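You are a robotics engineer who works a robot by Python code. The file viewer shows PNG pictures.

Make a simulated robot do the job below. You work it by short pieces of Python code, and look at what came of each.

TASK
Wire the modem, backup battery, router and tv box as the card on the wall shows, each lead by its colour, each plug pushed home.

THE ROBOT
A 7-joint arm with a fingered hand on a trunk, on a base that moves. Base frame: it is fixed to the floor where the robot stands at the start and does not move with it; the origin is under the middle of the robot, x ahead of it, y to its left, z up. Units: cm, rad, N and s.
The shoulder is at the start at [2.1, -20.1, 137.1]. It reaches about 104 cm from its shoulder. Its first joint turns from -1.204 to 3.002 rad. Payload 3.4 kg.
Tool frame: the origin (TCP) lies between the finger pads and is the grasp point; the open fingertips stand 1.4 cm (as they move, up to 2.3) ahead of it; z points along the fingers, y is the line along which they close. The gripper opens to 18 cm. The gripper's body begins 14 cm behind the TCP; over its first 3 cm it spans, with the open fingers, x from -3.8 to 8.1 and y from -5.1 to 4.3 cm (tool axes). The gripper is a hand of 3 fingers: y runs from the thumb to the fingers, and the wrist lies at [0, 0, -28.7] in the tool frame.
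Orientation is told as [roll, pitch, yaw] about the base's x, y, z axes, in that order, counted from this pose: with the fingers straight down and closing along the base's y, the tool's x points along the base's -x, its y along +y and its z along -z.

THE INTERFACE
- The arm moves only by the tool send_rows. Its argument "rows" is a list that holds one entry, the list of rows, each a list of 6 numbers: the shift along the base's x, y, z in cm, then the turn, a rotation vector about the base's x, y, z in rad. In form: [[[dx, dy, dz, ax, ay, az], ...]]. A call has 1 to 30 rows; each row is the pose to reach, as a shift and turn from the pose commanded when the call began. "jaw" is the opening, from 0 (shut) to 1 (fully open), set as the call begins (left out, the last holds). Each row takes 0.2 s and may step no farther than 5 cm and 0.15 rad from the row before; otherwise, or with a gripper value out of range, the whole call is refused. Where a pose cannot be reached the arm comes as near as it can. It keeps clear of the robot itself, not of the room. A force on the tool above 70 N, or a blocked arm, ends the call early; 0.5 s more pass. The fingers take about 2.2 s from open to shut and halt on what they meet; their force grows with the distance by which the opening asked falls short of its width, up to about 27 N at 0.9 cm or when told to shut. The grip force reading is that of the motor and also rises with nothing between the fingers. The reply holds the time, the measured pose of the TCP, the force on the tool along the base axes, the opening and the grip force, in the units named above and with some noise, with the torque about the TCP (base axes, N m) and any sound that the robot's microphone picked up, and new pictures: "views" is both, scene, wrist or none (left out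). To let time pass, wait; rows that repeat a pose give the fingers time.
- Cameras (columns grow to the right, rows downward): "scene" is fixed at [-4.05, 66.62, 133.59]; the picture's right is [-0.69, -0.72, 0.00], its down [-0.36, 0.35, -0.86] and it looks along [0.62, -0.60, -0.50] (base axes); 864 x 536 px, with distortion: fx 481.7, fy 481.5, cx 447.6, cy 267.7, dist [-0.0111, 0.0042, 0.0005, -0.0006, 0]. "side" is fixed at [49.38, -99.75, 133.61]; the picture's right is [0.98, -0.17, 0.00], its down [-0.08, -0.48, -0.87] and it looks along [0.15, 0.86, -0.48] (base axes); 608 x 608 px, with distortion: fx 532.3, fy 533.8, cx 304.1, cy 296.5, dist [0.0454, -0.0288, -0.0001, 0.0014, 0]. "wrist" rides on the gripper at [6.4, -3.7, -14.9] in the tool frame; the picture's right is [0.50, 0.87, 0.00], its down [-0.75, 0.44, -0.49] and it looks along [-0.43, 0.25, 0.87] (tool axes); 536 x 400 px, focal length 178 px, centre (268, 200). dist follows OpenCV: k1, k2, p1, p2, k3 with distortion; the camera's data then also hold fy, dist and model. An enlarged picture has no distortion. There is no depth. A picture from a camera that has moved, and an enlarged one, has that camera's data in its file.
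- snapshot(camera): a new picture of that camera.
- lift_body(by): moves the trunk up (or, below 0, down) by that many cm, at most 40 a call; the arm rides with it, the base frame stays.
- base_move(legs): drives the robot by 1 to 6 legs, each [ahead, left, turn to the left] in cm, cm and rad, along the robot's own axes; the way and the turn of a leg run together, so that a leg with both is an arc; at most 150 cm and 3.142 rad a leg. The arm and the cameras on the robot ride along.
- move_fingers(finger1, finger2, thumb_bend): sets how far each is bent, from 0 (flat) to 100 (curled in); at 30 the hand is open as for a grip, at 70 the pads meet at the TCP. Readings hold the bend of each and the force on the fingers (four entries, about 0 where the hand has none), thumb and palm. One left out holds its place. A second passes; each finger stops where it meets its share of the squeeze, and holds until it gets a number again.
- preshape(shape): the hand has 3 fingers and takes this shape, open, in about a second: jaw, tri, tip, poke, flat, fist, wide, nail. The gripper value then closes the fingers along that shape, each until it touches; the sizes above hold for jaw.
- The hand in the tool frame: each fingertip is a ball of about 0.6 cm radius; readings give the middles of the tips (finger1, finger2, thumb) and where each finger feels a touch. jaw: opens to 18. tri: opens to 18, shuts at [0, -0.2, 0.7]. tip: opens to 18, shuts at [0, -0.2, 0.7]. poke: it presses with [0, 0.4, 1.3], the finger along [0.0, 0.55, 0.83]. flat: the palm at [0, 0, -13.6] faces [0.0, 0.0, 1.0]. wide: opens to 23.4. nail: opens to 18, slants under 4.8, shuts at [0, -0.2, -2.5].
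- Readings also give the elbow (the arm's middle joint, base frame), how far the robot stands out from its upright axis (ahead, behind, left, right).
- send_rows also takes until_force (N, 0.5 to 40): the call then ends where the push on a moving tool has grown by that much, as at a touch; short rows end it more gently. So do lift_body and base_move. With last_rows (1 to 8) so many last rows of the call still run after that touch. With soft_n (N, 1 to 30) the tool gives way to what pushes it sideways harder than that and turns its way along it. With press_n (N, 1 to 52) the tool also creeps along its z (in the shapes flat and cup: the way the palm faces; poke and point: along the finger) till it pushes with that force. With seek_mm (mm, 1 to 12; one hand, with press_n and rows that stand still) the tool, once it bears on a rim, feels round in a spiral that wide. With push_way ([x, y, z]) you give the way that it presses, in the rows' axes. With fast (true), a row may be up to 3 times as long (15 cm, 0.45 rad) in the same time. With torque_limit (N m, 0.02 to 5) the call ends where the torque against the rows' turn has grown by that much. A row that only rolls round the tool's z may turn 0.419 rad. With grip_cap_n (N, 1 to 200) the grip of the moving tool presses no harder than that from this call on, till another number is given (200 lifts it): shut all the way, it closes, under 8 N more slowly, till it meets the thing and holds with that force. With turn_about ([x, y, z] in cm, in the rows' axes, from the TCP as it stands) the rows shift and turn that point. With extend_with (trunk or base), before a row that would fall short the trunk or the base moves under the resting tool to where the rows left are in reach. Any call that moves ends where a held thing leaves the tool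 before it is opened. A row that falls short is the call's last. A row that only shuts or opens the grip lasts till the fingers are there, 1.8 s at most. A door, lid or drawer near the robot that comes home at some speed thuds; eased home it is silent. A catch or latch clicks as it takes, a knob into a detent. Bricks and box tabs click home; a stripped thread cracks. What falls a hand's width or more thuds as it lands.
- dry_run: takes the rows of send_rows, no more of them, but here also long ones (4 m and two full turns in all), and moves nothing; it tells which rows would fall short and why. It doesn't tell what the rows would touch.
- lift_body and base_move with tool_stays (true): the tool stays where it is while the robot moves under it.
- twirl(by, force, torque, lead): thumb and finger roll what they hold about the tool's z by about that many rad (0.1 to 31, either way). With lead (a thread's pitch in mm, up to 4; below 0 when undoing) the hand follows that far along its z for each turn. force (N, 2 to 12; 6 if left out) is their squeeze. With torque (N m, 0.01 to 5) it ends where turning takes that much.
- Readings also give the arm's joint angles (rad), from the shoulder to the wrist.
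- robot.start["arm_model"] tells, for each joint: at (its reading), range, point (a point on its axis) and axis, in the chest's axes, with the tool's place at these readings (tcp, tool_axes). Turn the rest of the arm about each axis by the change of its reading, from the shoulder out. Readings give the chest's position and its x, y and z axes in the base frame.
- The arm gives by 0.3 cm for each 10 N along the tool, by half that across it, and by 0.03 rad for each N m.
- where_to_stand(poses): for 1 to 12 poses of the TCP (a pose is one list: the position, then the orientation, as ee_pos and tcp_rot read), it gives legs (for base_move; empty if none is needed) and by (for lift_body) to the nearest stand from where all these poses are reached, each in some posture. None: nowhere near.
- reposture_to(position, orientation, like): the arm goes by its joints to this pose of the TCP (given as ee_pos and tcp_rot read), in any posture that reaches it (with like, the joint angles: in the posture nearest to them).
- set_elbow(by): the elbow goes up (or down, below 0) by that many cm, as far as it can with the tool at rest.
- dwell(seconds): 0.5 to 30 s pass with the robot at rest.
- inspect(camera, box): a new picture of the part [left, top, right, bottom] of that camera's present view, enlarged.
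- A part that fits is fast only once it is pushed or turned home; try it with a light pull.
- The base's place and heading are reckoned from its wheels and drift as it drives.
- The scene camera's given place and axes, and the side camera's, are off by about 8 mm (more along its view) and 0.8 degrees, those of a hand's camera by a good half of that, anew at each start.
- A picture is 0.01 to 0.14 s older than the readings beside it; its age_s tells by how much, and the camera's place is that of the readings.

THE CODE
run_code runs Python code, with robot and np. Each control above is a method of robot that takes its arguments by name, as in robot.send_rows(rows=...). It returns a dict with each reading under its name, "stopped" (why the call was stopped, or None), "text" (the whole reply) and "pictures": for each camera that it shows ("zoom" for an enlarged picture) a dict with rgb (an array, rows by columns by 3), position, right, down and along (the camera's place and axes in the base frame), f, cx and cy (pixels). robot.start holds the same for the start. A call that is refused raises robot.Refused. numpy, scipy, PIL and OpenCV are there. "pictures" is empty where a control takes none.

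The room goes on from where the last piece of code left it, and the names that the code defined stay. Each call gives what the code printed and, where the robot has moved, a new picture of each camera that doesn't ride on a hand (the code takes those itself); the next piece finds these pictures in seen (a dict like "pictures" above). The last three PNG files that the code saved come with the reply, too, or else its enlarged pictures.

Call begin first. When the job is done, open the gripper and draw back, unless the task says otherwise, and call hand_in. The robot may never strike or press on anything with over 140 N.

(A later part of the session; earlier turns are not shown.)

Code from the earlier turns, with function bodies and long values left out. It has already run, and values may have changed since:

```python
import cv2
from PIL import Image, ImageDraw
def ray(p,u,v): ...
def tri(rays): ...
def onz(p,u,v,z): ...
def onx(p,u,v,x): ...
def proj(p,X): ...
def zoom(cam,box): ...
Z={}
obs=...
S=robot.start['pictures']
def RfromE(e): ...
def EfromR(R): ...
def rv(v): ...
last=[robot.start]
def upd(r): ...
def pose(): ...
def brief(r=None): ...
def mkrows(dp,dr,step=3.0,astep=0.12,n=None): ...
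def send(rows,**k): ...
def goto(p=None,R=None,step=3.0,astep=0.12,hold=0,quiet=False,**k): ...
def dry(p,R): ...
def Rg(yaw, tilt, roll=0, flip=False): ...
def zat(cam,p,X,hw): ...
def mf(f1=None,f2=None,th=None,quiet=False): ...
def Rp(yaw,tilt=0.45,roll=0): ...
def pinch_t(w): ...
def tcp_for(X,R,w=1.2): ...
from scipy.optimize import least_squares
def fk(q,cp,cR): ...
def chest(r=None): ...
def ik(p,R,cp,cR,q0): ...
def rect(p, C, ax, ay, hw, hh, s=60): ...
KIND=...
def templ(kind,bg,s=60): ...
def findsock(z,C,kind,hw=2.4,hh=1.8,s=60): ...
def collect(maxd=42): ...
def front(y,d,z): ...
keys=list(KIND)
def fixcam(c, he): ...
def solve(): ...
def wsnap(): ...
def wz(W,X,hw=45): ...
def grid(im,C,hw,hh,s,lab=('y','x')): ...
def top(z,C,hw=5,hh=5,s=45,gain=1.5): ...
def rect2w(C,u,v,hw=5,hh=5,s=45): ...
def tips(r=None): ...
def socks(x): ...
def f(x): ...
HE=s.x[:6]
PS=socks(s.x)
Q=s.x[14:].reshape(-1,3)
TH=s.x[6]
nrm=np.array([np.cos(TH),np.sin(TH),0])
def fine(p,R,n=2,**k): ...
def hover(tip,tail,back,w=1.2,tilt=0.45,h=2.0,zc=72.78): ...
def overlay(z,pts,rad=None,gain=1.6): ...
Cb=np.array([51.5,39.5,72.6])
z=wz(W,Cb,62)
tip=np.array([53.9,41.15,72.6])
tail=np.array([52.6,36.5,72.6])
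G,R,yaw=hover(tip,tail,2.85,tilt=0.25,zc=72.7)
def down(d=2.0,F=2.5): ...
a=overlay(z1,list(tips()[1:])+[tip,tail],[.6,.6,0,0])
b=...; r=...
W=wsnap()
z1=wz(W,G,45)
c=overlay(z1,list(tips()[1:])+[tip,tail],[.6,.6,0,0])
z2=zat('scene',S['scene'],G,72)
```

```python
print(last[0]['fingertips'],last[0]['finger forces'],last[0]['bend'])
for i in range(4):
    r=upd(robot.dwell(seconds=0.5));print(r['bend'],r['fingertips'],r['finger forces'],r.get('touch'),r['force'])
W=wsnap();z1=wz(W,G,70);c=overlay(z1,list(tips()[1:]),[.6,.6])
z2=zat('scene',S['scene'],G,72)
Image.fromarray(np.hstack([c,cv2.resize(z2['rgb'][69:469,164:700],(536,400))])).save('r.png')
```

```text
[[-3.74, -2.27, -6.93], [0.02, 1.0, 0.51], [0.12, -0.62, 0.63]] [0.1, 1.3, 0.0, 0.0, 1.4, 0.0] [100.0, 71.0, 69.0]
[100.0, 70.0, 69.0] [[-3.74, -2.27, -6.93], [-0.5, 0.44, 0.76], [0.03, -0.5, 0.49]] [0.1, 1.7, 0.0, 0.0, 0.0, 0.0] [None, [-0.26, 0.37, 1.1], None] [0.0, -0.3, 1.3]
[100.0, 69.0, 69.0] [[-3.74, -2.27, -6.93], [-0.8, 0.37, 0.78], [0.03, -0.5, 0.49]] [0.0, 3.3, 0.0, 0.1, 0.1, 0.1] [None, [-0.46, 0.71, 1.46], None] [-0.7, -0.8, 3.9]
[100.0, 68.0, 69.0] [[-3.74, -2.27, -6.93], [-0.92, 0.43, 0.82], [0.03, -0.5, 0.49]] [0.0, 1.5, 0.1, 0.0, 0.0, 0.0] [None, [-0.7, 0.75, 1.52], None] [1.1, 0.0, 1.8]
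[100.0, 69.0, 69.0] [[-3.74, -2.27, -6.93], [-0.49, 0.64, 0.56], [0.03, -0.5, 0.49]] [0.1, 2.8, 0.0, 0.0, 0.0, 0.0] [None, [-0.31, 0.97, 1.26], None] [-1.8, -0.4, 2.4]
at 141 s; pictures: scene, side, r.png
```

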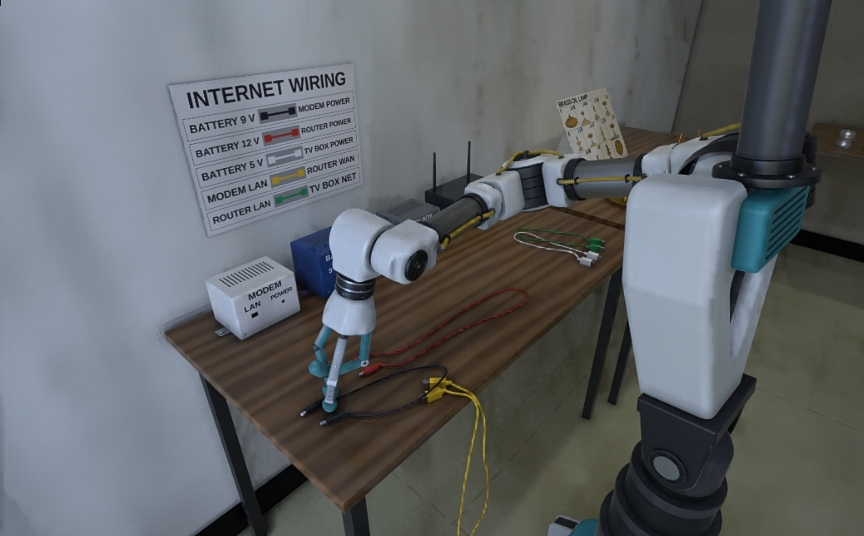

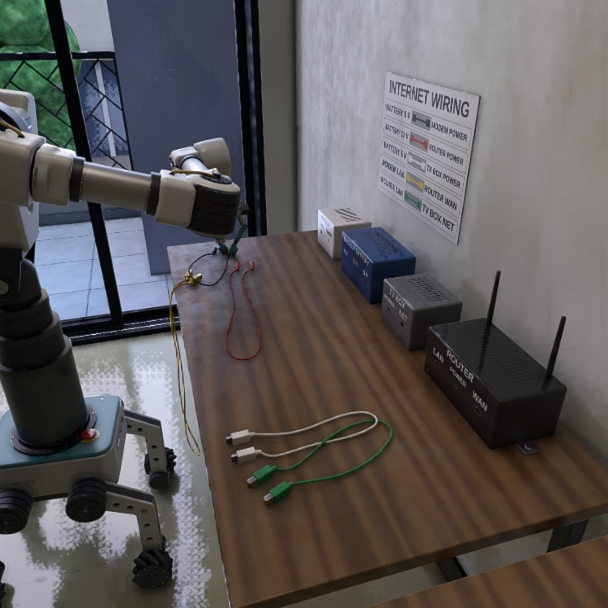

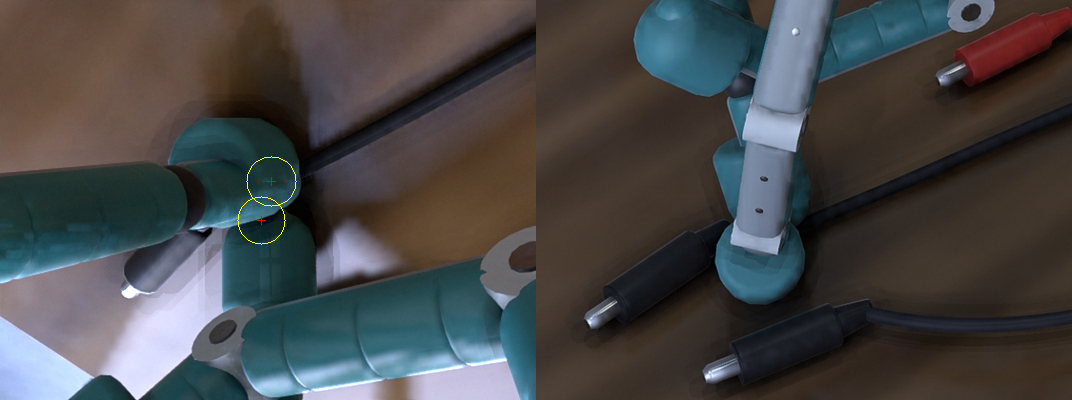

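```python
mf(None,65,63)
goto(pose()[0]+[0,0,4],None,step=1.5)
mf(None,50,50)
Cb=np.array([52.5,41.5,72.6])
goto([53,39,78],Rp(1.3,0.0),hold=2)
W=wsnap();z=wz(W,Cb,62)
Image.fromarray(top(z,Cb,s=70)).save('r.png')
```

```text
[100.0, 65.0, 63.0] [[-3.74, -2.27, -6.93], [-1.66, 0.91, 0.73], [-0.02, -2.23, 0.7]] [0.0, 0.2, 0.1, 0.0, 0.1, 0.1] 7.08 0.4 None
t 143.2 p [52.95, 37.5, 77.21] e [-0.122, -0.212, 1.837] F [-0.3, -0.6, 0.0] w 7.08 gf 0.1 ff [0.1, 0.1, 0.1, 0.0, 0.0, 0.0] stop None
[100.0, 50.0, 50.0] [[-3.74, -2.27, -6.93], [-4.4, 2.48, 0.77], [0.01, -5.07, 0.72]] [0.0, 0.1, 0.0, 0.0, 0.0, 0.0] 7.59 0.1 None
t 145.3 p [52.9, 39.07, 78.05] e [0.002, 0.0, 1.824] F [-0.1, 0.2, 0.1] w 7.59 gf 0.1 ff [0.0, 0.0, 0.0, 0.0, 0.0, 0.0] stop None
at 146 s; pictures: scene, side, r.png
```

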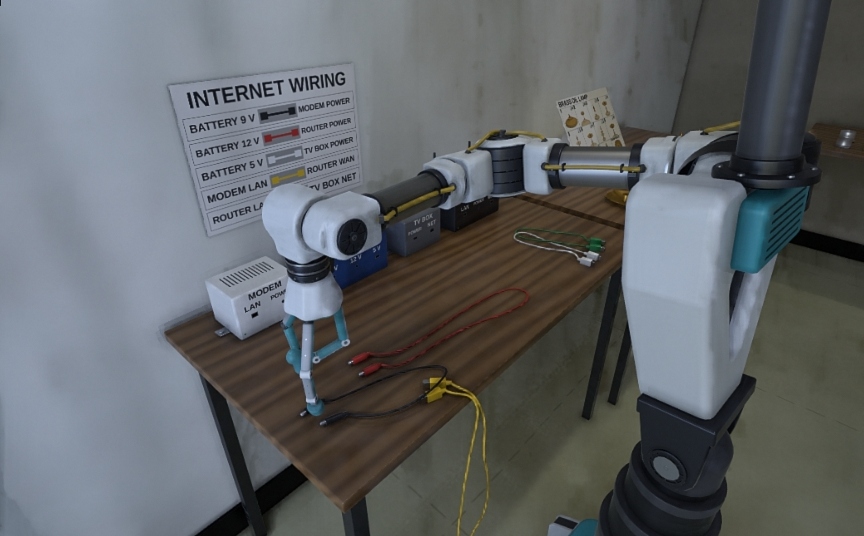

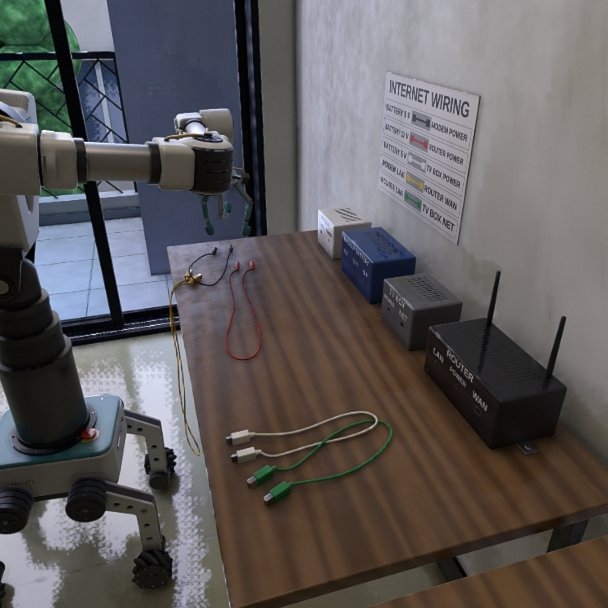

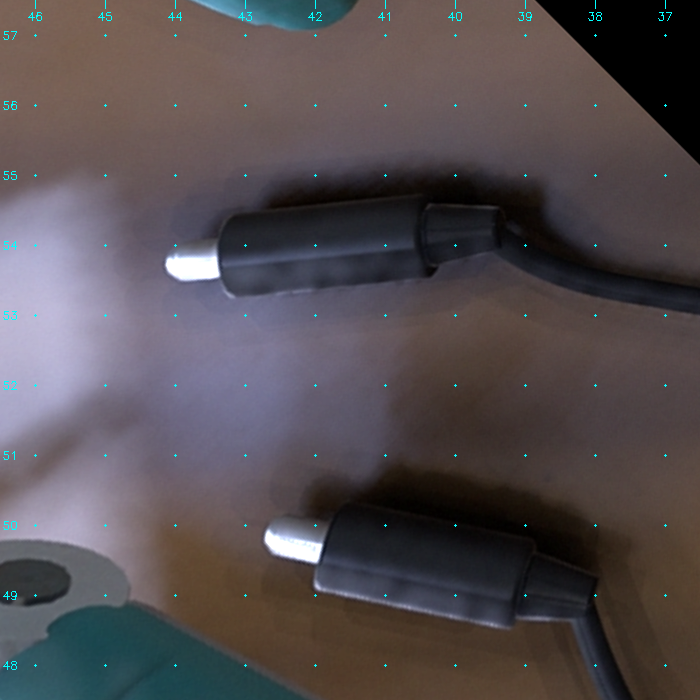

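```python
tip=np.array([53.8,44.1,72.6]);tail=np.array([54.3,39.3,72.6])
G,R,yaw=hover(tip,tail,2.75,tilt=0.35,zc=72.7)
mf(None,64.5,64.5)
goto(tcp_for(G+[0,0,4],R),R);fine(tcp_for(G+[0,0,1.3],R),R)
down(1.7);print(tips())
send(mkrows([0,0,0.1],[0,0,0])*3);brief()
W=wsnap();z1=wz(W,G,45);a=overlay(z1,list(tips()[1:])+[tip,tail],[.6,.6,0,0]);print(G,tips())
def fst(r=None):
    r=r or last[0];print('  ',r['bend'],r['fingertips'],r['finger forces'],r.get('touch'),'F',r['force'],r['ee_pos'])
mf(None,80,67,quiet=True);fst()
for i in range(3): upd(robot.dwell(seconds=0.5));fst()
W=wsnap();z1=wz(W,G,45);c=overlay(z1,list(tips()[1:])+[tip,tail],[.6,.6,0,0])
z2=zat('scene',S['scene'],G,72)
Image.fromarray(np.hstack([a,c,cv2.resize(z2['rgb'][69:469,164:700],(536,400))])).save('r.png')
```

```text
[100.0, 64.0, 64.0] [[-3.74, -2.27, -6.93], [-1.7, 1.04, 0.64], [0.04, -1.97, 0.68]] [0.0, 0.0, 0.1, 0.0, 0.0, 0.0] 7.05 0.1 None
t 148.4 p [54.22, 40.47, 77.2] e [-0.187, -0.3, 2.228] F [-0.7, -0.1, 0.0] w 7.06 gf 0.1 ff [0.1, 0.0, 0.0, 0.0, 0.1, 0.1] stop None
t 150.8 p [54.11, 40.45, 74.46] e [-0.18, -0.299, 2.219] F [-1.1, -0.2, 0.1] w 7.06 gf 0.0 ff [0.1, 0.1, 0.1, 0.0, 0.1, 0.0] stop None
t 153.1 p [54.12, 40.19, 73.1] e [-0.179, -0.298, 2.219] F [-0.1, -0.9, 1.4] w 7.06 gf 0.9 ff [0.0, 1.2, 0.1, 0.0, 0.0, 0.0] stop stopped in row 9: the force on the tool changed by as much as was asked; the commanded pose now lies on the row's line, as far along as the tool got
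[[54.04 41.95 81.1 ]
 [52.3  41.24 72.68]
 [55.73 41.48 72.78]]
t 153.8 p [54.0, 40.43, 73.41] e [-0.179, -0.296, 2.218] F [-0.6, 0.0, -0.3] w 7.06 gf 0.0 ff [0.1, 0.0, 0.0, 0.0, 0.0, 0.0] stop None
[54.08 41.36 72.7 ] [[53.92 42.21 81.42]
 [52.08 41.35 73.11]
 [55.62 41.72 73.1 ]]
   [100.0, 80.0, 67.0] [[-3.74, -2.27, -6.93], [1.9, -1.11, -1.41], [0.03, -1.13, 0.71]] [0.0, 0.0, 0.0, 0.1, 0.0, 0.1] None F [0.7, -0.6, -0.3] [54.02, 40.42, 73.41]
   [100.0, 80.0, 67.0] [[-3.74, -2.27, -6.93], [1.79, -1.13, -1.4], [0.02, -1.3, 0.67]] [0.0, 0.0, 0.0, 0.0, 0.0, 0.0] None F [-0.1, -0.8, 0.2] [54.01, 40.42, 73.42]
   [100.0, 80.0, 67.0] [[-3.74, -2.27, -6.93], [1.79, -1.13, -1.4], [0.02, -1.3, 0.67]] [0.0, 0.0, 0.0, 0.0, 0.1, 0.1] None F [0.6, -0.2, 1.0] [54.01, 40.42, 73.42]
   [100.0, 80.0, 67.0] [[-3.74, -2.27, -6.93], [1.79, -1.13, -1.4], [0.02, -1.3, 0.67]] [0.0, 0.0, 0.0, 0.0, 0.0, 0.0] None F [-0.3, 0.6, -0.4] [54.01, 40.42, 73.42]
at 158 s; pictures: scene, side, r.png
```

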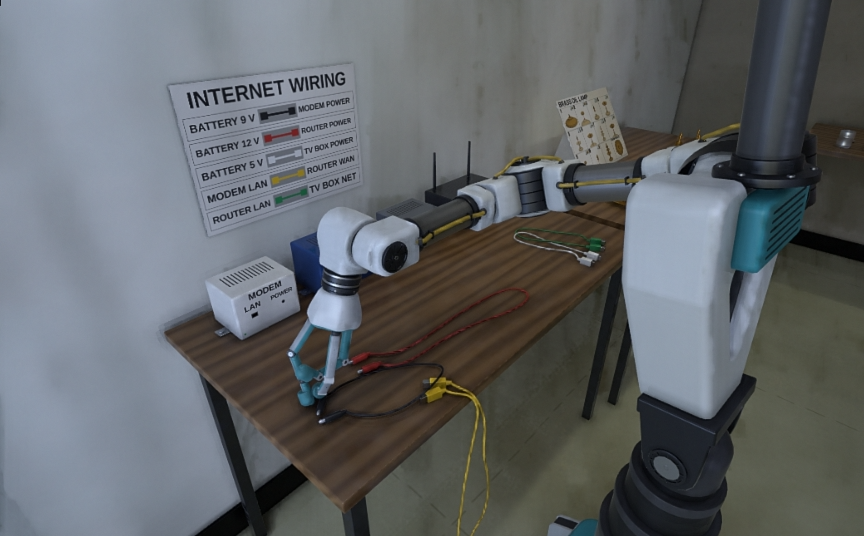

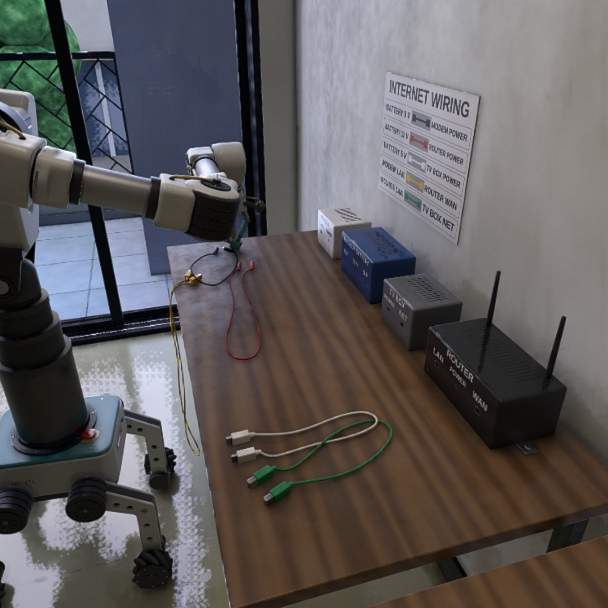

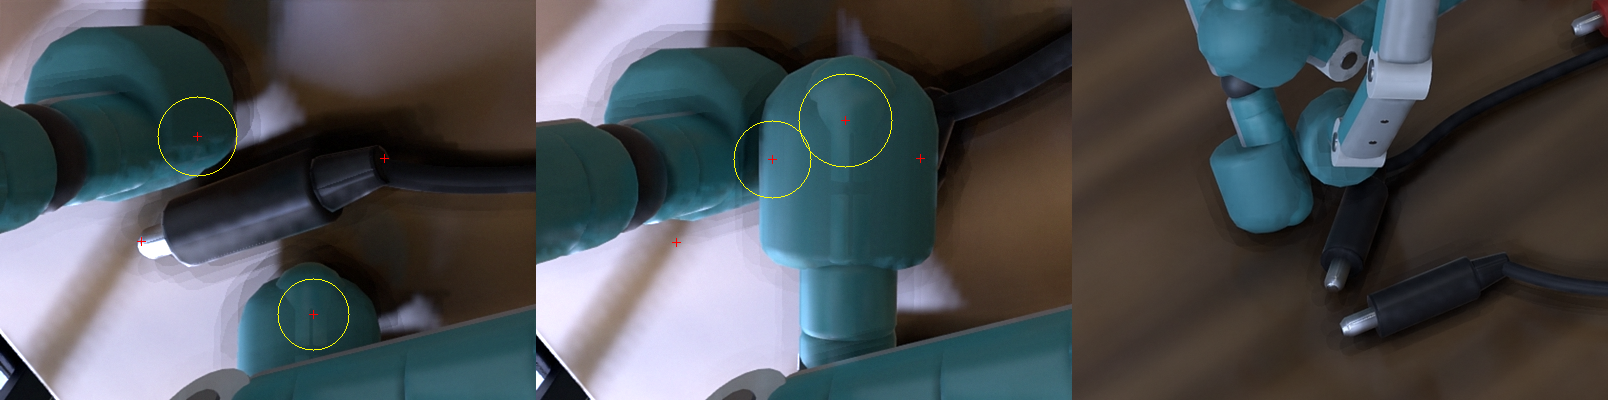

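```python
goto(pose()[0]+[0,0,5],None,step=1.5)
mf(None,50,50)
goto([62,25,92],RfromE([0,0,0.8]))
mf(55,50,50,quiet=True);mf(55,50,50,quiet=True)
ims=[]
for sh in ['tri','tip','nail']:
    r=upd(robot.preshape(shape=sh))
    for j in [0.25,0.12,0.065]:
        r=send([[0]*6]*3,jaw=j);print(sh,j,r['gripper_width'],r['fingertips'],r['bend'])
    p,R=pose();z=zat('scene',S['scene'],p+[0,0,3],72);W=wsnap();z1=wz(W,p,60)
    ims.append(np.vstack([z['rgb'][20:520,164:700],overlay(z1,tips(),[.6]*3)]))
Image.fromarray(np.hstack(ims)).save('r.png')
```

```text
t 159.3 p [54.1, 40.39, 78.07] e [-0.179, -0.296, 2.218] F [0.8, -0.2, 0.1] w 7.13 gf 0.0 ff [0.1, 0.0, 0.1, 0.0, 0.0, 0.1] stop None
[100.0, 50.0, 50.0] [[-3.74, -2.27, -6.93], [-4.32, 2.54, 0.82], [-0.03, -5.11, 0.82]] [0.0, 0.0, 0.0, 0.0, 0.0, 0.0] 7.59 0.1 None
t 163.8 p [61.92, 24.88, 92.02] e [-0.001, -0.002, 0.803] F [-0.4, -1.0, 0.5] w 7.59 gf 0.1 ff [0.0, 0.0, 0.0, 0.0, 0.0, 0.1] stop None
tri 0.25 4.44 [[2.34, 1.35, 0.72], [-2.52, 1.39, 0.65], [-0.04, -2.91, 0.75]] [60.0, 60.0, 60.0]
tri 0.12 2.1 [[1.47, 0.8, 0.73], [-1.51, 0.92, 0.64], [-0.05, -1.7, 0.81]] [66.0, 65.0, 66.0]
tri 0.065 1.29 [[1.03, 0.61, 0.7], [-1.02, 0.59, 0.76], [-0.1, -1.25, 0.72]] [68.0, 68.0, 67.0]
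tip 0.25 4.51 [[2.46, 1.45, 0.82], [-2.49, 1.44, 0.67], [0.04, -2.92, 0.7]] [60.0, 60.0, 60.0]
tip 0.12 2.11 [[1.43, 0.79, 0.75], [-1.41, 0.79, 0.73], [-0.03, -1.72, 0.75]] [66.0, 65.0, 65.0]
tip 0.065 1.17 [[1.06, 0.6, 0.69], [-0.96, 0.63, 0.71], [-0.01, -1.21, 0.66]] [68.0, 68.0, 68.0]
nail 0.25 4.55 [[2.47, 1.59, -2.45], [-2.45, 1.46, -2.47], [-0.07, -2.88, -2.57]] [64.0, 64.0, 48.0]
nail 0.12 2.18 [[1.48, 0.82, -2.45], [-1.37, 0.83, -2.48], [0.02, -1.71, -2.52]] [71.0, 71.0, 48.0]
nail 0.065 1.23 [[1.11, 0.62, -2.47], [-1.06, 0.64, -2.51], [-0.03, -1.18, -2.44]] [72.0, 72.0, 48.0]
at 187 s; pictures: scene, side, r.png
```

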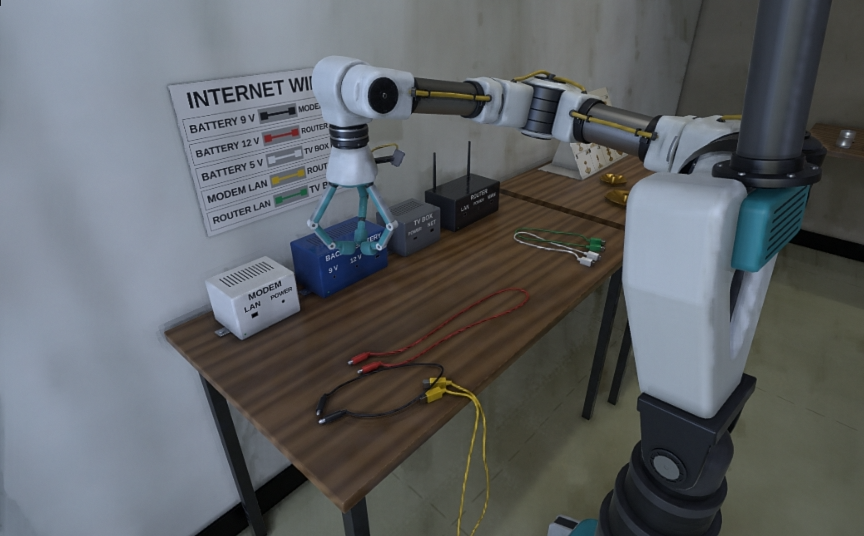

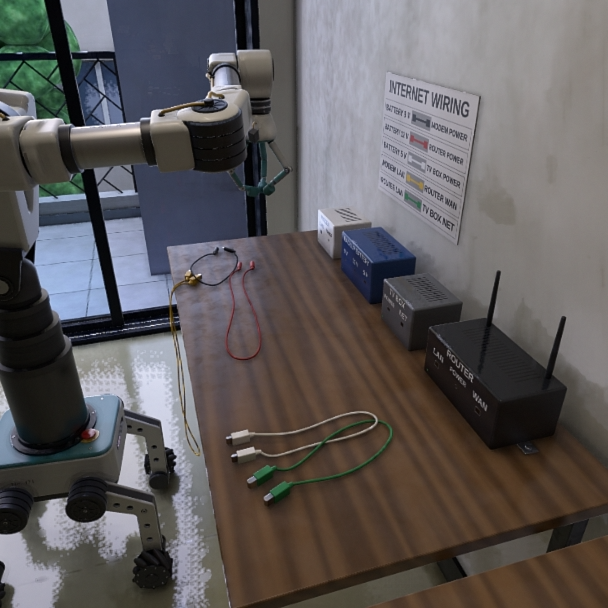

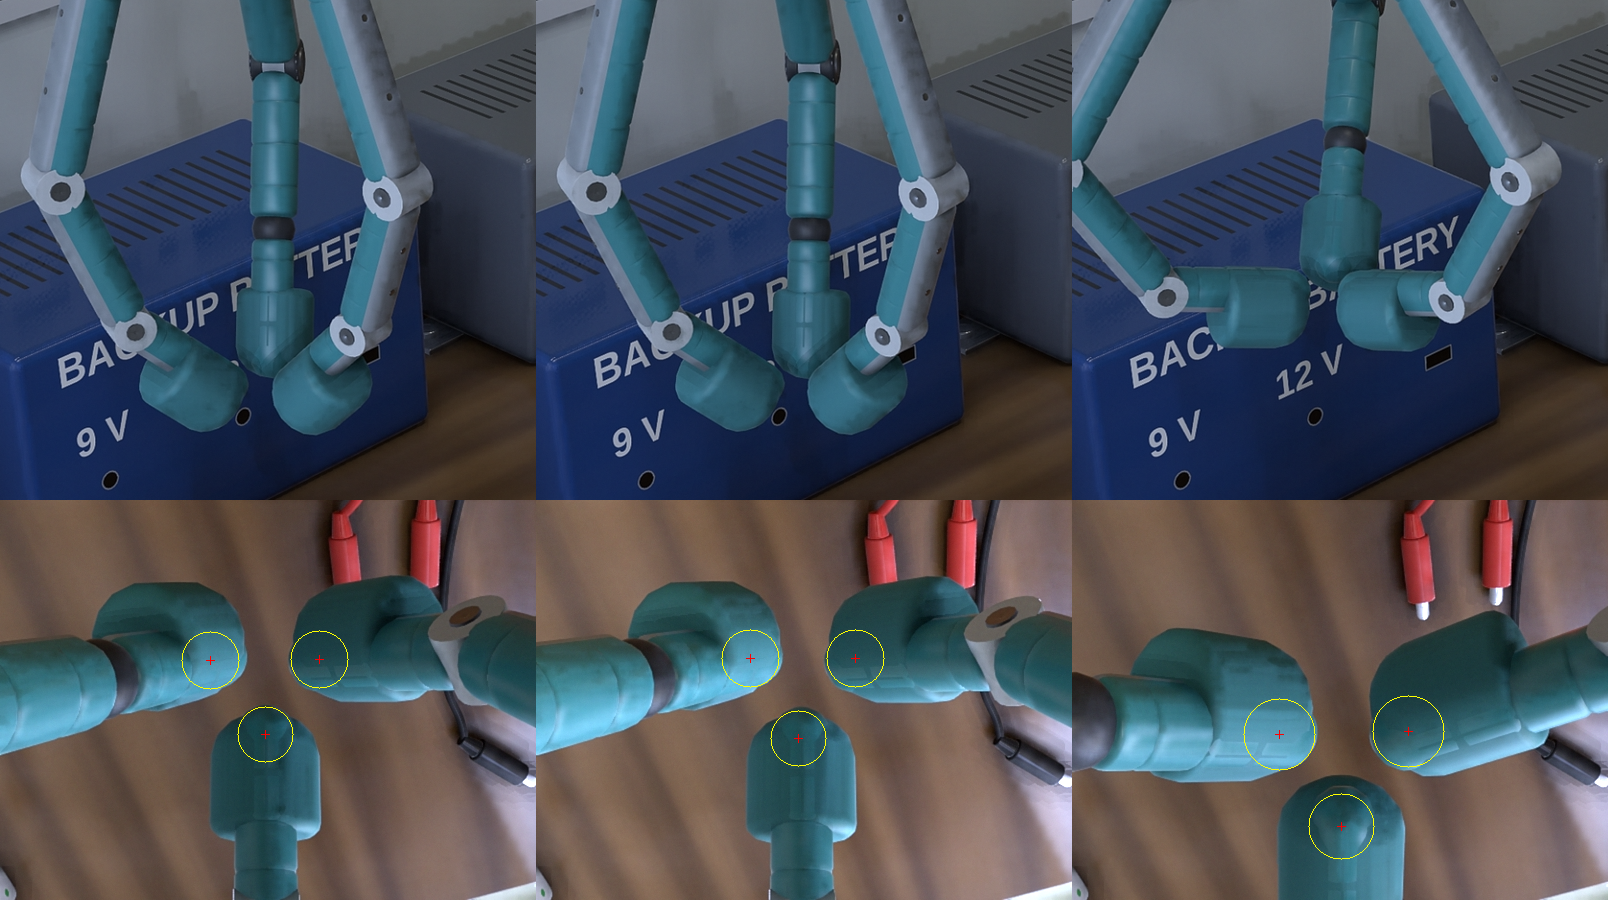

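```python
r=upd(robot.preshape(shape='jaw'));send([[0]*6]*3,jaw=0.35)
mf(100,55,55,quiet=True);mf(100,None,None,quiet=True);mf(100,61,70)
def frame(f):
    f=np.array([f[0],f[1],0.]);f/=np.linalg.norm(f);u=np.array([0,0,-1.]);return np.array([f,np.cross(u,f),u])
RD=frame([0.67,0.74])
def Rd(yaw,tilt=0.15,roll=0): return rv([0,0,yaw])@rv([roll,0,0])@rv([0,-tilt,0])@RD
cp,cR=chest()
for X,h in [([53,39,73],2.2),([53,39,73],1.3),(PS['b9']-2*nrm,TH),(PS['modemLAN']-2*nrm,TH),(PS['rWAN']-2*nrm,TH),(PS['rP']-2*nrm,TH)]:
    x,e=ik(np.array(X),Rd(h),cp,cR,np.array([1.5,0.2,-1.5,1.6,1.3,-1.6,1.5-h]));print(x,round(e,2))
print(last[0]['joint angles'])
Cb=np.array([52,39.5,72.6])
goto([53,38,81],RfromE([0,0,0.8]),hold=2)
W=wsnap();z=wz(W,Cb,62)
Image.fromarray(top(z,Cb,s=70)).save('r.png')
```

```text
[100.0, 61.0, 69.0] [[-3.81, -2.14, -7.01], [-2.22, 1.25, 0.68], [-0.09, -0.8, 0.69]] [0.0, 0.0, 0.0, 0.0, 0.0, 0.1] 7.23 0.1 None
[ 1.36 -0.09 -1.49  1.57  1.29 -1.54  0.17] 0.0
[ 1.28 -0.07 -1.48  1.69  1.09 -1.59  1.13] 0.0
[ 1.51  0.1  -1.46  1.18  1.22 -1.48  1.7 ] 0.0
[ 1.6  -0.37 -1.66  0.71  1.4  -1.33  1.74] 1.8
[ 1.59  0.53 -1.51  0.35  1.57 -1.29  0.45] 1.81
[ 1.55  0.58 -1.38  0.63  1.43 -1.36  0.66] 0.0
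[1.754, 0.133, -1.403, 1.669, 1.623, -1.738, -0.834]
t 196.7 p [53.1, 38.07, 80.99] e [-0.003, 0.001, 0.795] F [-0.5, -0.8, -0.7] w 7.23 gf 0.1 ff [0.1, 0.1, 0.0, 0.0, 0.0, 0.1] stop None
at 197 s; pictures: scene, side, r.png
```

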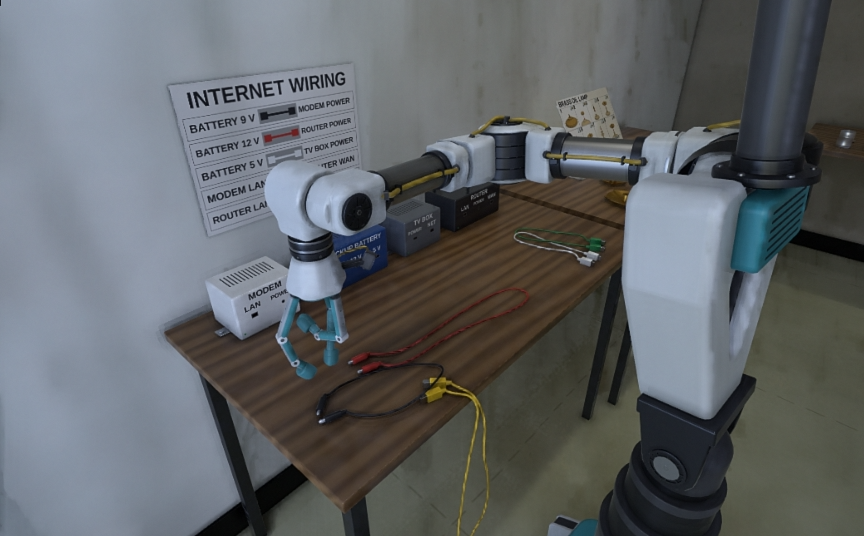

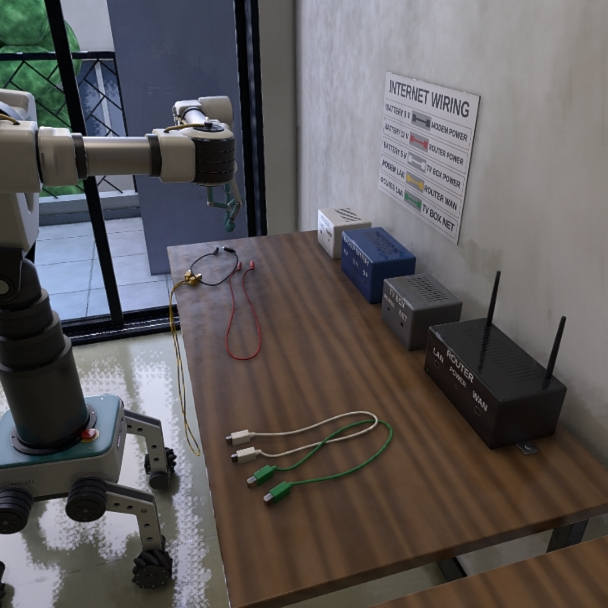

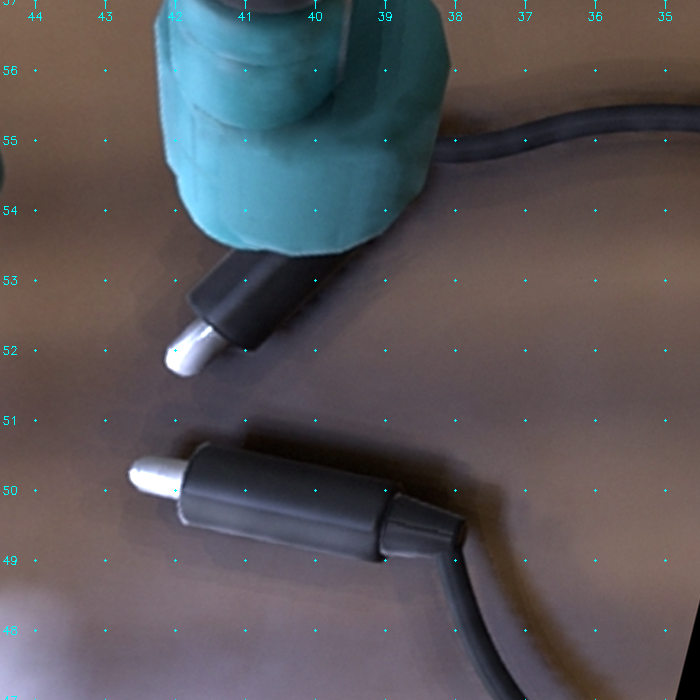

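```python
CAMT=np.array([6.4,-3.7,-14.9])
def look(X,R=None,z=78,hw=5,s=70,zc=72.6,box=62,name='r.png',gain=1.5):
    if R is None: R=pose()[1]
    c=R@CAMT;p=np.array([X[0]-c[0],X[1]-c[1],z])
    goto(p,R,hold=2)
    C=np.array([X[0],X[1],zc]);W=wsnap();zz=wz(W,C,box)
    im=top(zz,C,hw,hw,s,gain)
    if name: Image.fromarray(im).save(name)
    return zz,C,im
zz,C,im=look([52,40],Rd(2.3,0))
```

```text
t 199.3 p [58.3, 43.85, 77.99] e [0.001, 0.005, -0.001] F [0.9, -0.4, 0.5] w 7.23 gf 0.1 ff [0.0, 0.0, 0.0, 0.0, 0.0, 0.0] stop None
at 200 s; pictures: scene, side, r.png
```

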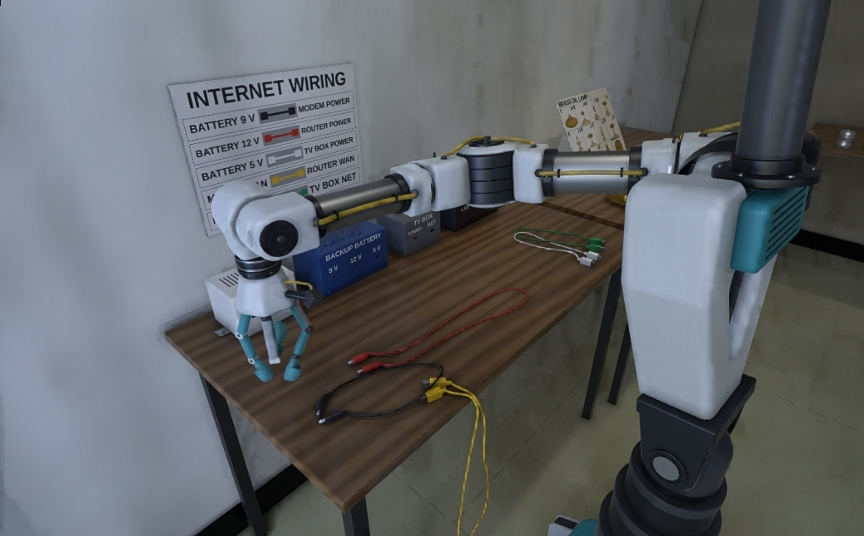

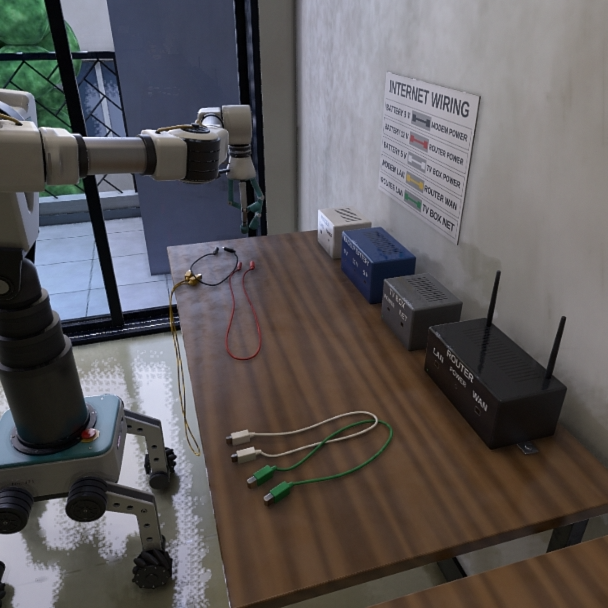

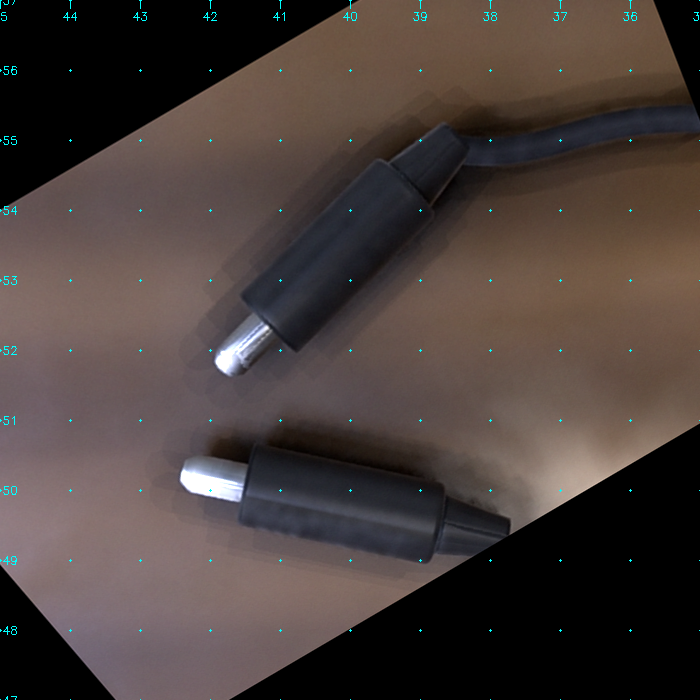

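```python
RD=frame([0.729,0.684]);cD=np.array([-0.85,0.1,0.7])
tip=np.array([51.7,41.85,72.6]);tail=np.array([55.05,38.5,72.6])
a=tip-tail;a/=np.linalg.norm(a);yaw=np.arctan2(a[1],a[0]);R=Rd(yaw,0.15)
G=tip-2.7*a;G[2]=72.78
mf(None,62,67.5)
goto(G+[0,0,4]-R@cD,R);fine(G+[0,0,1.3]-R@cD,R)
fine(G+[0,0,0.3]-R@cD,R,step=0.4);fine(G-R@cD,R,step=0.2);fst();print(tips())
W=wsnap();z1=wz(W,G,45);a_=overlay(z1,list(tips()[1:])+[tip,tail],[.6,.6,0,0])
mf(None,71,70,quiet=True);fst()
for i in range(3): upd(robot.dwell(seconds=0.5));fst()
W=wsnap();z1=wz(W,G,45);c=overlay(z1,list(tips()[1:])+[tip,tail],[.6,.6,0,0])
z2=zat('scene',S['scene'],G,72)
Image.fromarray(np.hstack([a_,c,cv2.resize(z2['rgb'][69:469,164:700],(536,400))])).save('r.png')
```

```text
[100.0, 62.0, 67.0] [[-3.81, -2.14, -7.01], [-2.11, 1.28, 0.7], [0.03, -1.28, 0.75]] [0.0, 0.1, 0.0, 0.1, 0.0, 0.0] 7.13 0.1 None
t 201.9 p [52.83, 39.57, 77.61] e [0.101, 0.105, -0.032] F [-0.7, 0.1, 0.1] w 7.13 gf 0.1 ff [0.0, 0.0, 0.0, 0.0, 0.1, 0.0] stop None
t 204.1 p [52.84, 39.77, 74.84] e [0.101, 0.107, -0.024] F [0.1, 0.1, 0.4] w 7.13 gf 0.1 ff [0.1, 0.0, 0.0, 0.1, 0.0, 0.0] stop None
t 206.7 p [52.79, 39.67, 74.03] e [0.104, 0.109, -0.026] F [-0.7, 0.5, -0.1] w 7.13 gf 0.1 ff [0.0, 0.0, 0.0, 0.1, 0.0, 0.0] stop None
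t 208.4 p [52.69, 39.84, 73.62] e [0.102, 0.11, -0.025] F [-0.1, 0.5, 1.0] w 7.15 gf 0.7 ff [0.0, 0.0, 0.0, 0.0, 0.9, 0.1] stop stopped in row 2: the held thing left the tool; the commanded pose is now the measured one
   [100.0, 62.0, 66.0] [[-3.81, -2.14, -7.01], [-2.26, 1.2, 0.65], [0.0, -1.53, 0.71]] [0.0, 0.0, 0.0, 0.0, 0.9, 0.1] [None, None, [-0.39, -1.62, 1.42]] F [-0.1, 0.5, 1.0] [52.69, 39.84, 73.62]
[[57.15 36.89 79.92]
 [54.91 41.04 72.85]
 [52.56 38.39 72.76]]
   [100.0, 67.0, 72.0] [[-3.81, -2.14, -7.01], [-0.77, 1.23, 0.93], [0.0, -0.34, 0.64]] [0.0, 9.5, 0.0, 0.0, 8.8, 0.0] [None, [-0.72, 0.86, 0.99], [-0.12, -0.06, 0.68]] F [-0.4, -0.8, 1.2] [52.69, 39.8, 73.61]
   [100.0, 67.0, 72.0] [[-3.81, -2.14, -7.01], [-0.77, 1.23, 0.93], [0.0, -0.34, 0.64]] [0.0, 9.3, 0.1, 0.0, 8.8, 0.0] [None, [-0.76, 0.94, 0.97], [-0.12, -0.12, 0.66]] F [0.7, 0.3, 1.0] [52.68, 39.82, 73.62]
   [100.0, 67.0, 72.0] [[-3.81, -2.14, -7.01], [-0.77, 1.23, 0.93], [0.0, -0.34, 0.64]] [0.0, 9.2, 0.1, 0.0, 8.7, 0.0] [None, [-0.67, 0.9, 0.95], [-0.1, -0.13, 0.66]] F [-0.2, -0.4, 0.7] [52.68, 39.83, 73.62]
   [100.0, 67.0, 72.0] [[-3.81, -2.14, -7.01], [-0.77, 1.23, 0.93], [0.0, -0.34, 0.64]] [0.0, 9.2, 0.0, 0.1, 8.8, 0.1] [None, [-0.67, 0.88, 0.99], [-0.07, -0.13, 0.68]] F [-0.1, 0.8, -0.1] [52.68, 39.83, 73.62]
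at 212 s; pictures: scene, side, r.png
```

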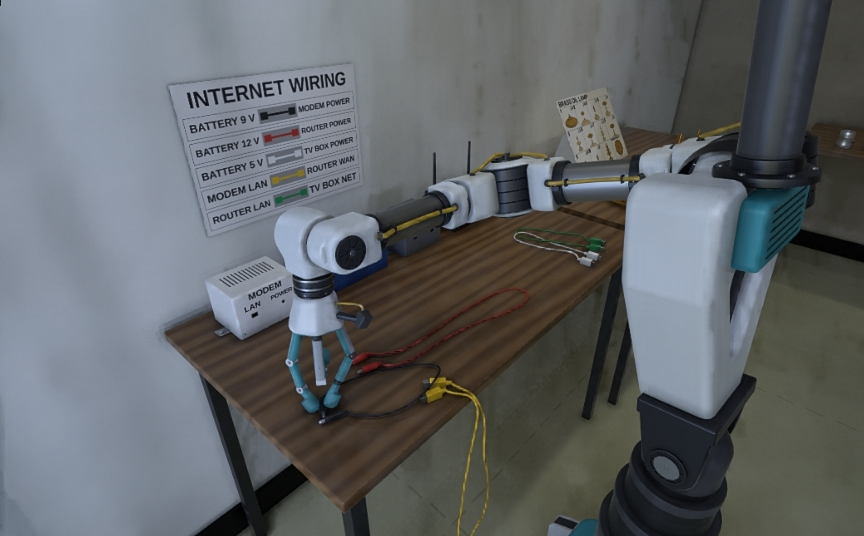

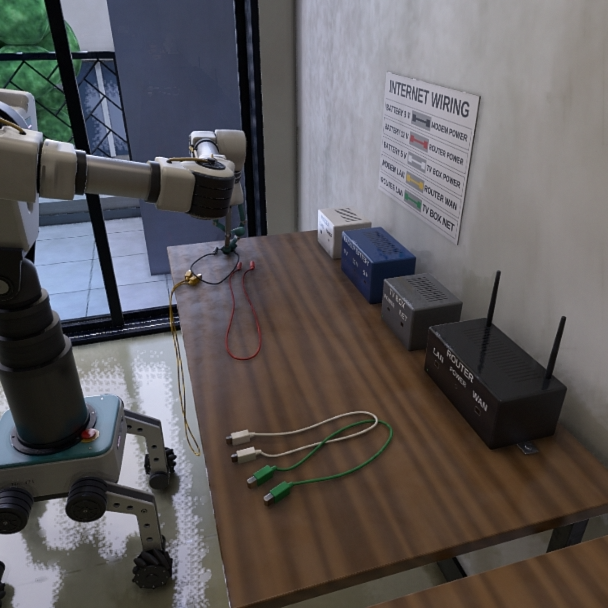

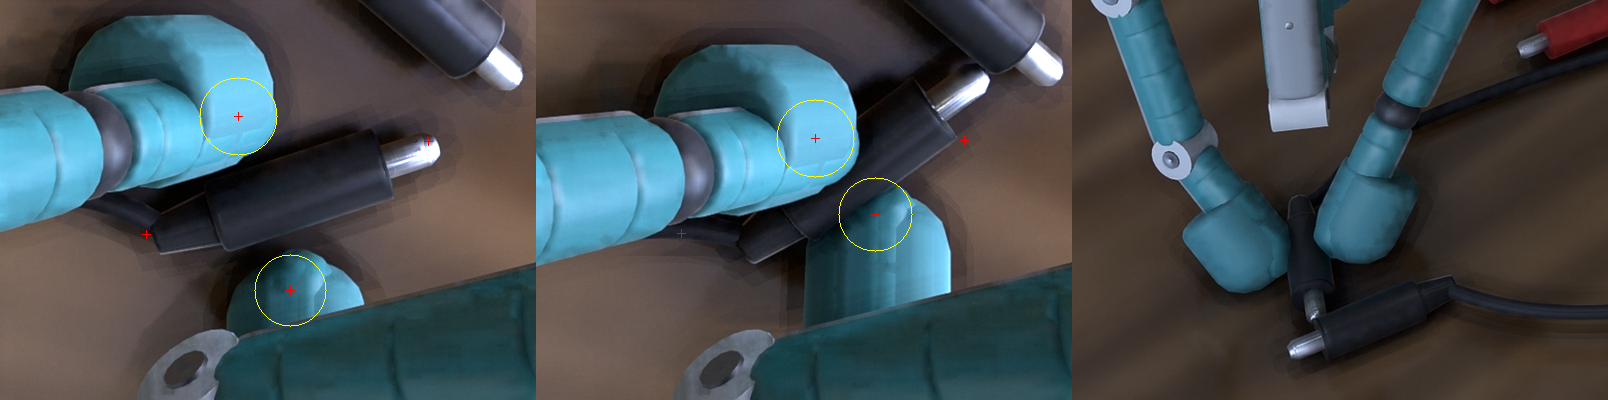

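```python
def shot(X=None,name='r.png',extra=None,cams=('scene','side'),pts=(),hw=45):
    p,R=pose()
    if X is None: X=p+R@cD
    W=wsnap();z1=wz(W,X,hw);ims=[overlay(z1,list(pts),gain=1.5)]
    out={'wrist':z1}
    if 'scene' in cams:
        z2=zat('scene',SC['scene'],X,72);out['scene']=z2;ims.append(np.clip(z2['rgb'][69:469,164:700]*1.3,0,255).astype(np.uint8))
    if 'side' in cams:
        z3=zat('side',SC['side'],X,50);out['side']=z3;ims.append(np.clip(z3['rgb'][104:504,104:504]*1.4,0,255).astype(np.uint8))
    if name: Image.fromarray(np.hstack(ims)).save(name)
    return out
SC={k:dict(S[k]) for k in ('scene','side')}
r=send(mkrows([0,0,4],[0,0,0],step=0.5));brief();fst()
o=shot();fst()
```

```text
t 214.4 p [52.71, 39.82, 77.57] e [0.104, 0.108, -0.024] F [0.1, 0.7, -0.5] w 7.15 gf 8.4 ff [0.0, 8.7, 0.1, 0.1, 8.5, 0.0] stop None
   [100.0, 67.0, 72.0] [[-3.81, -2.14, -7.01], [-0.77, 1.23, 0.93], [0.0, -0.34, 0.64]] [0.0, 8.7, 0.1, 0.1, 8.5, 0.0] [None, [-0.69, 0.86, 0.98], [-0.08, -0.11, 0.75]] F [0.1, 0.7, -0.5] [52.71, 39.82, 77.57]
   [100.0, 67.0, 72.0] [[-3.81, -2.14, -7.01], [-0.77, 1.23, 0.93], [0.0, -0.34, 0.64]] [0.0, 8.7, 0.1, 0.0, 8.5, 0.0] [None, [-0.67, 0.93, 0.99], [-0.07, -0.03, 0.7]] F [-1.1, -0.1, 0.0] [52.72, 39.81, 77.59]
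at 215 s; pictures: scene, side, r.png
```

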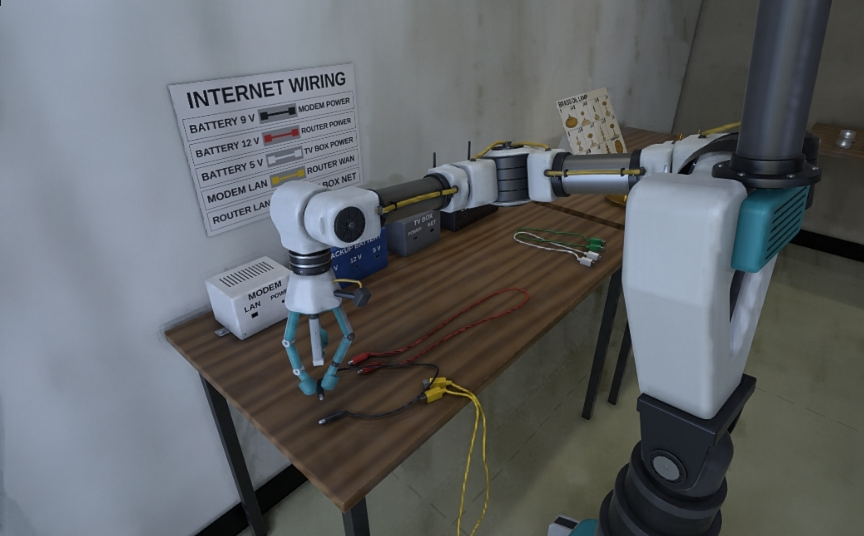

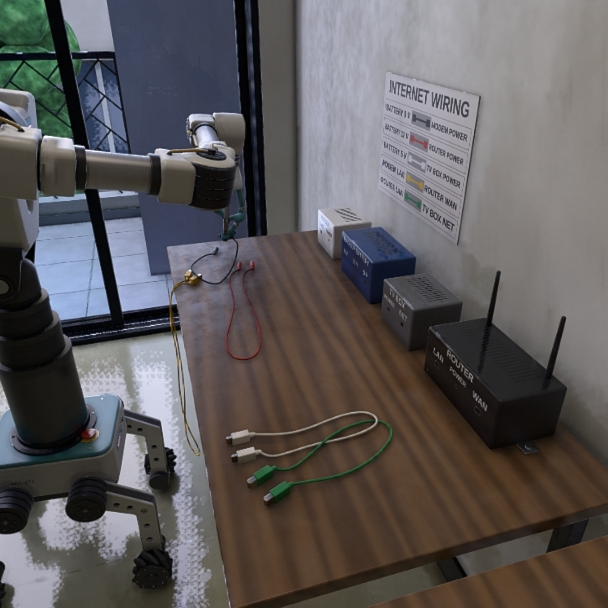

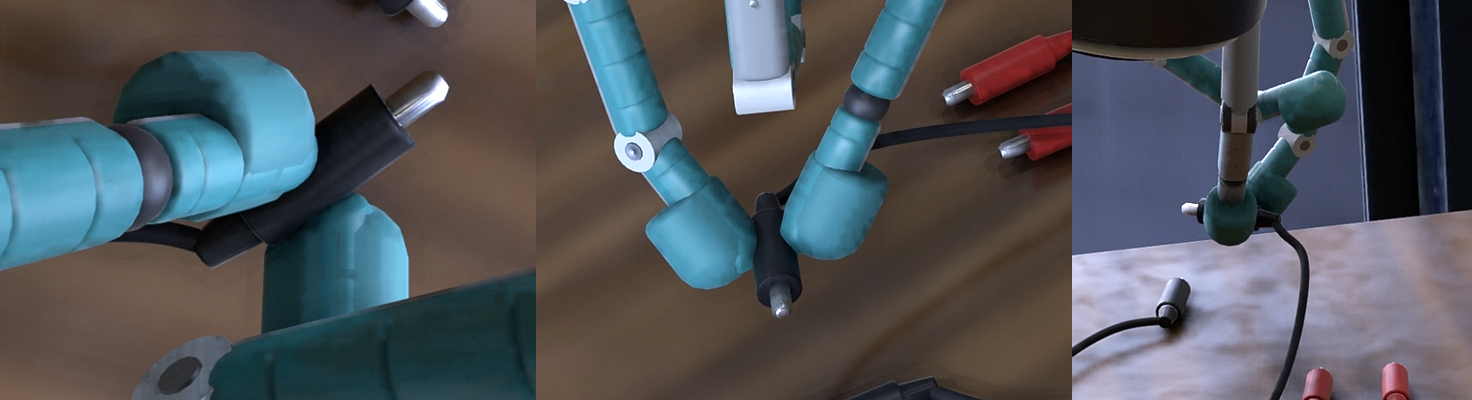

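```python
FO={'scene':[],'side':[]}
for k in keys:
    for a,u,v in obs[k]:
        z=Z[a];o_,d=ray(z,u,v);X=o_+d*((PS[k]-o_)@nrm)/(d@nrm)
        X2,sc,_=findsock(z,X,KIND[k],1.4,1.2)
        uv=proj(z,X2) if sc>0.6 else np.array([u,v])
        FO['scene' if a[0]=='s' else 'side'].append((z,uv,PS[k]))
for k,X in [('blk1tail',Q[1]),('blk2tail',Q[3])]:
    for a,u,v in obs[k]: FO['scene' if a[0]=='s' else 'side'].append((Z[a],np.array([u,v]),X))
FO['scene']+= [(Z['sP'],np.array([62,335]),Q[0]),(Z['sP'],np.array([92,416]),Q[2])]
FE={}
def calfix():
    for c in FO:
        def f(x):
            res=[]
            for z,uv,X in FO[c]:
                a,d=ray(fixcam(z,x),*uv);res+=list(np.cross(X-a,d)/0.06)
            return np.r_[res,x[:3]/[0.8,0.8,1.3],x[3:]/0.014]
        s=least_squares(f,np.zeros(6),loss='soft_l1',f_scale=2);FE[c]=s.x
        print(c,s.x[:3],s.x[3:]*57.3,np.linalg.norm(s.fun[:-6].reshape(-1,3),axis=1)*0.06)
        SC[c]=fixcam(S[c],s.x)
calfix()
def cam(o,c): return fixcam(o[c],HE if c=='wrist' else FE[c])
OFF={'wrist':(0,0),'scene':(164-536,69),'side':(104-1072,104)}
def tri3(o,**uv):
    rays=[ray(cam(o,c),u+OFF[c][0],v+OFF[c][1]) for c,(u,v) in uv.items()]
    return tri(rays)
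t,e1=tri3(o,wrist=(443,79),scene=(782,314),side=(1183,209));b,e2=tri3(o,wrist=(201,255),scene=(767,198),side=(1278,218))
p,R=pose();print(t,e1,b,e2,np.linalg.norm(t-b));print(R.T@(t-p),R.T@(t-b)/np.linalg.norm(t-b))
```

```text
scene [0.6  0.13 1.91] [ 0.5  -0.24 -0.59] [0.02 0.03 0.02 0.03 0.02 0.04 0.04 0.02 0.04 0.05 0.12 0.11 0.17 0.17]
side [0.13 0.53 0.2 ] [0.44 0.31 0.03] [0.02 0.02 0.01 0.02 0.02 0.01 0.01 0.01 0.   0.02 0.03 0.04]
[50.56 41.39 76.68] [0.13, 0.09, 0.09] [54.8  39.4  76.68] [0.11, 0.09, 0.04] 4.687920683492402
[2.08 1.4  1.3 ] [0.91 0.39 0.14]
at 215 s; pictures: none, as the robot has not moved
```

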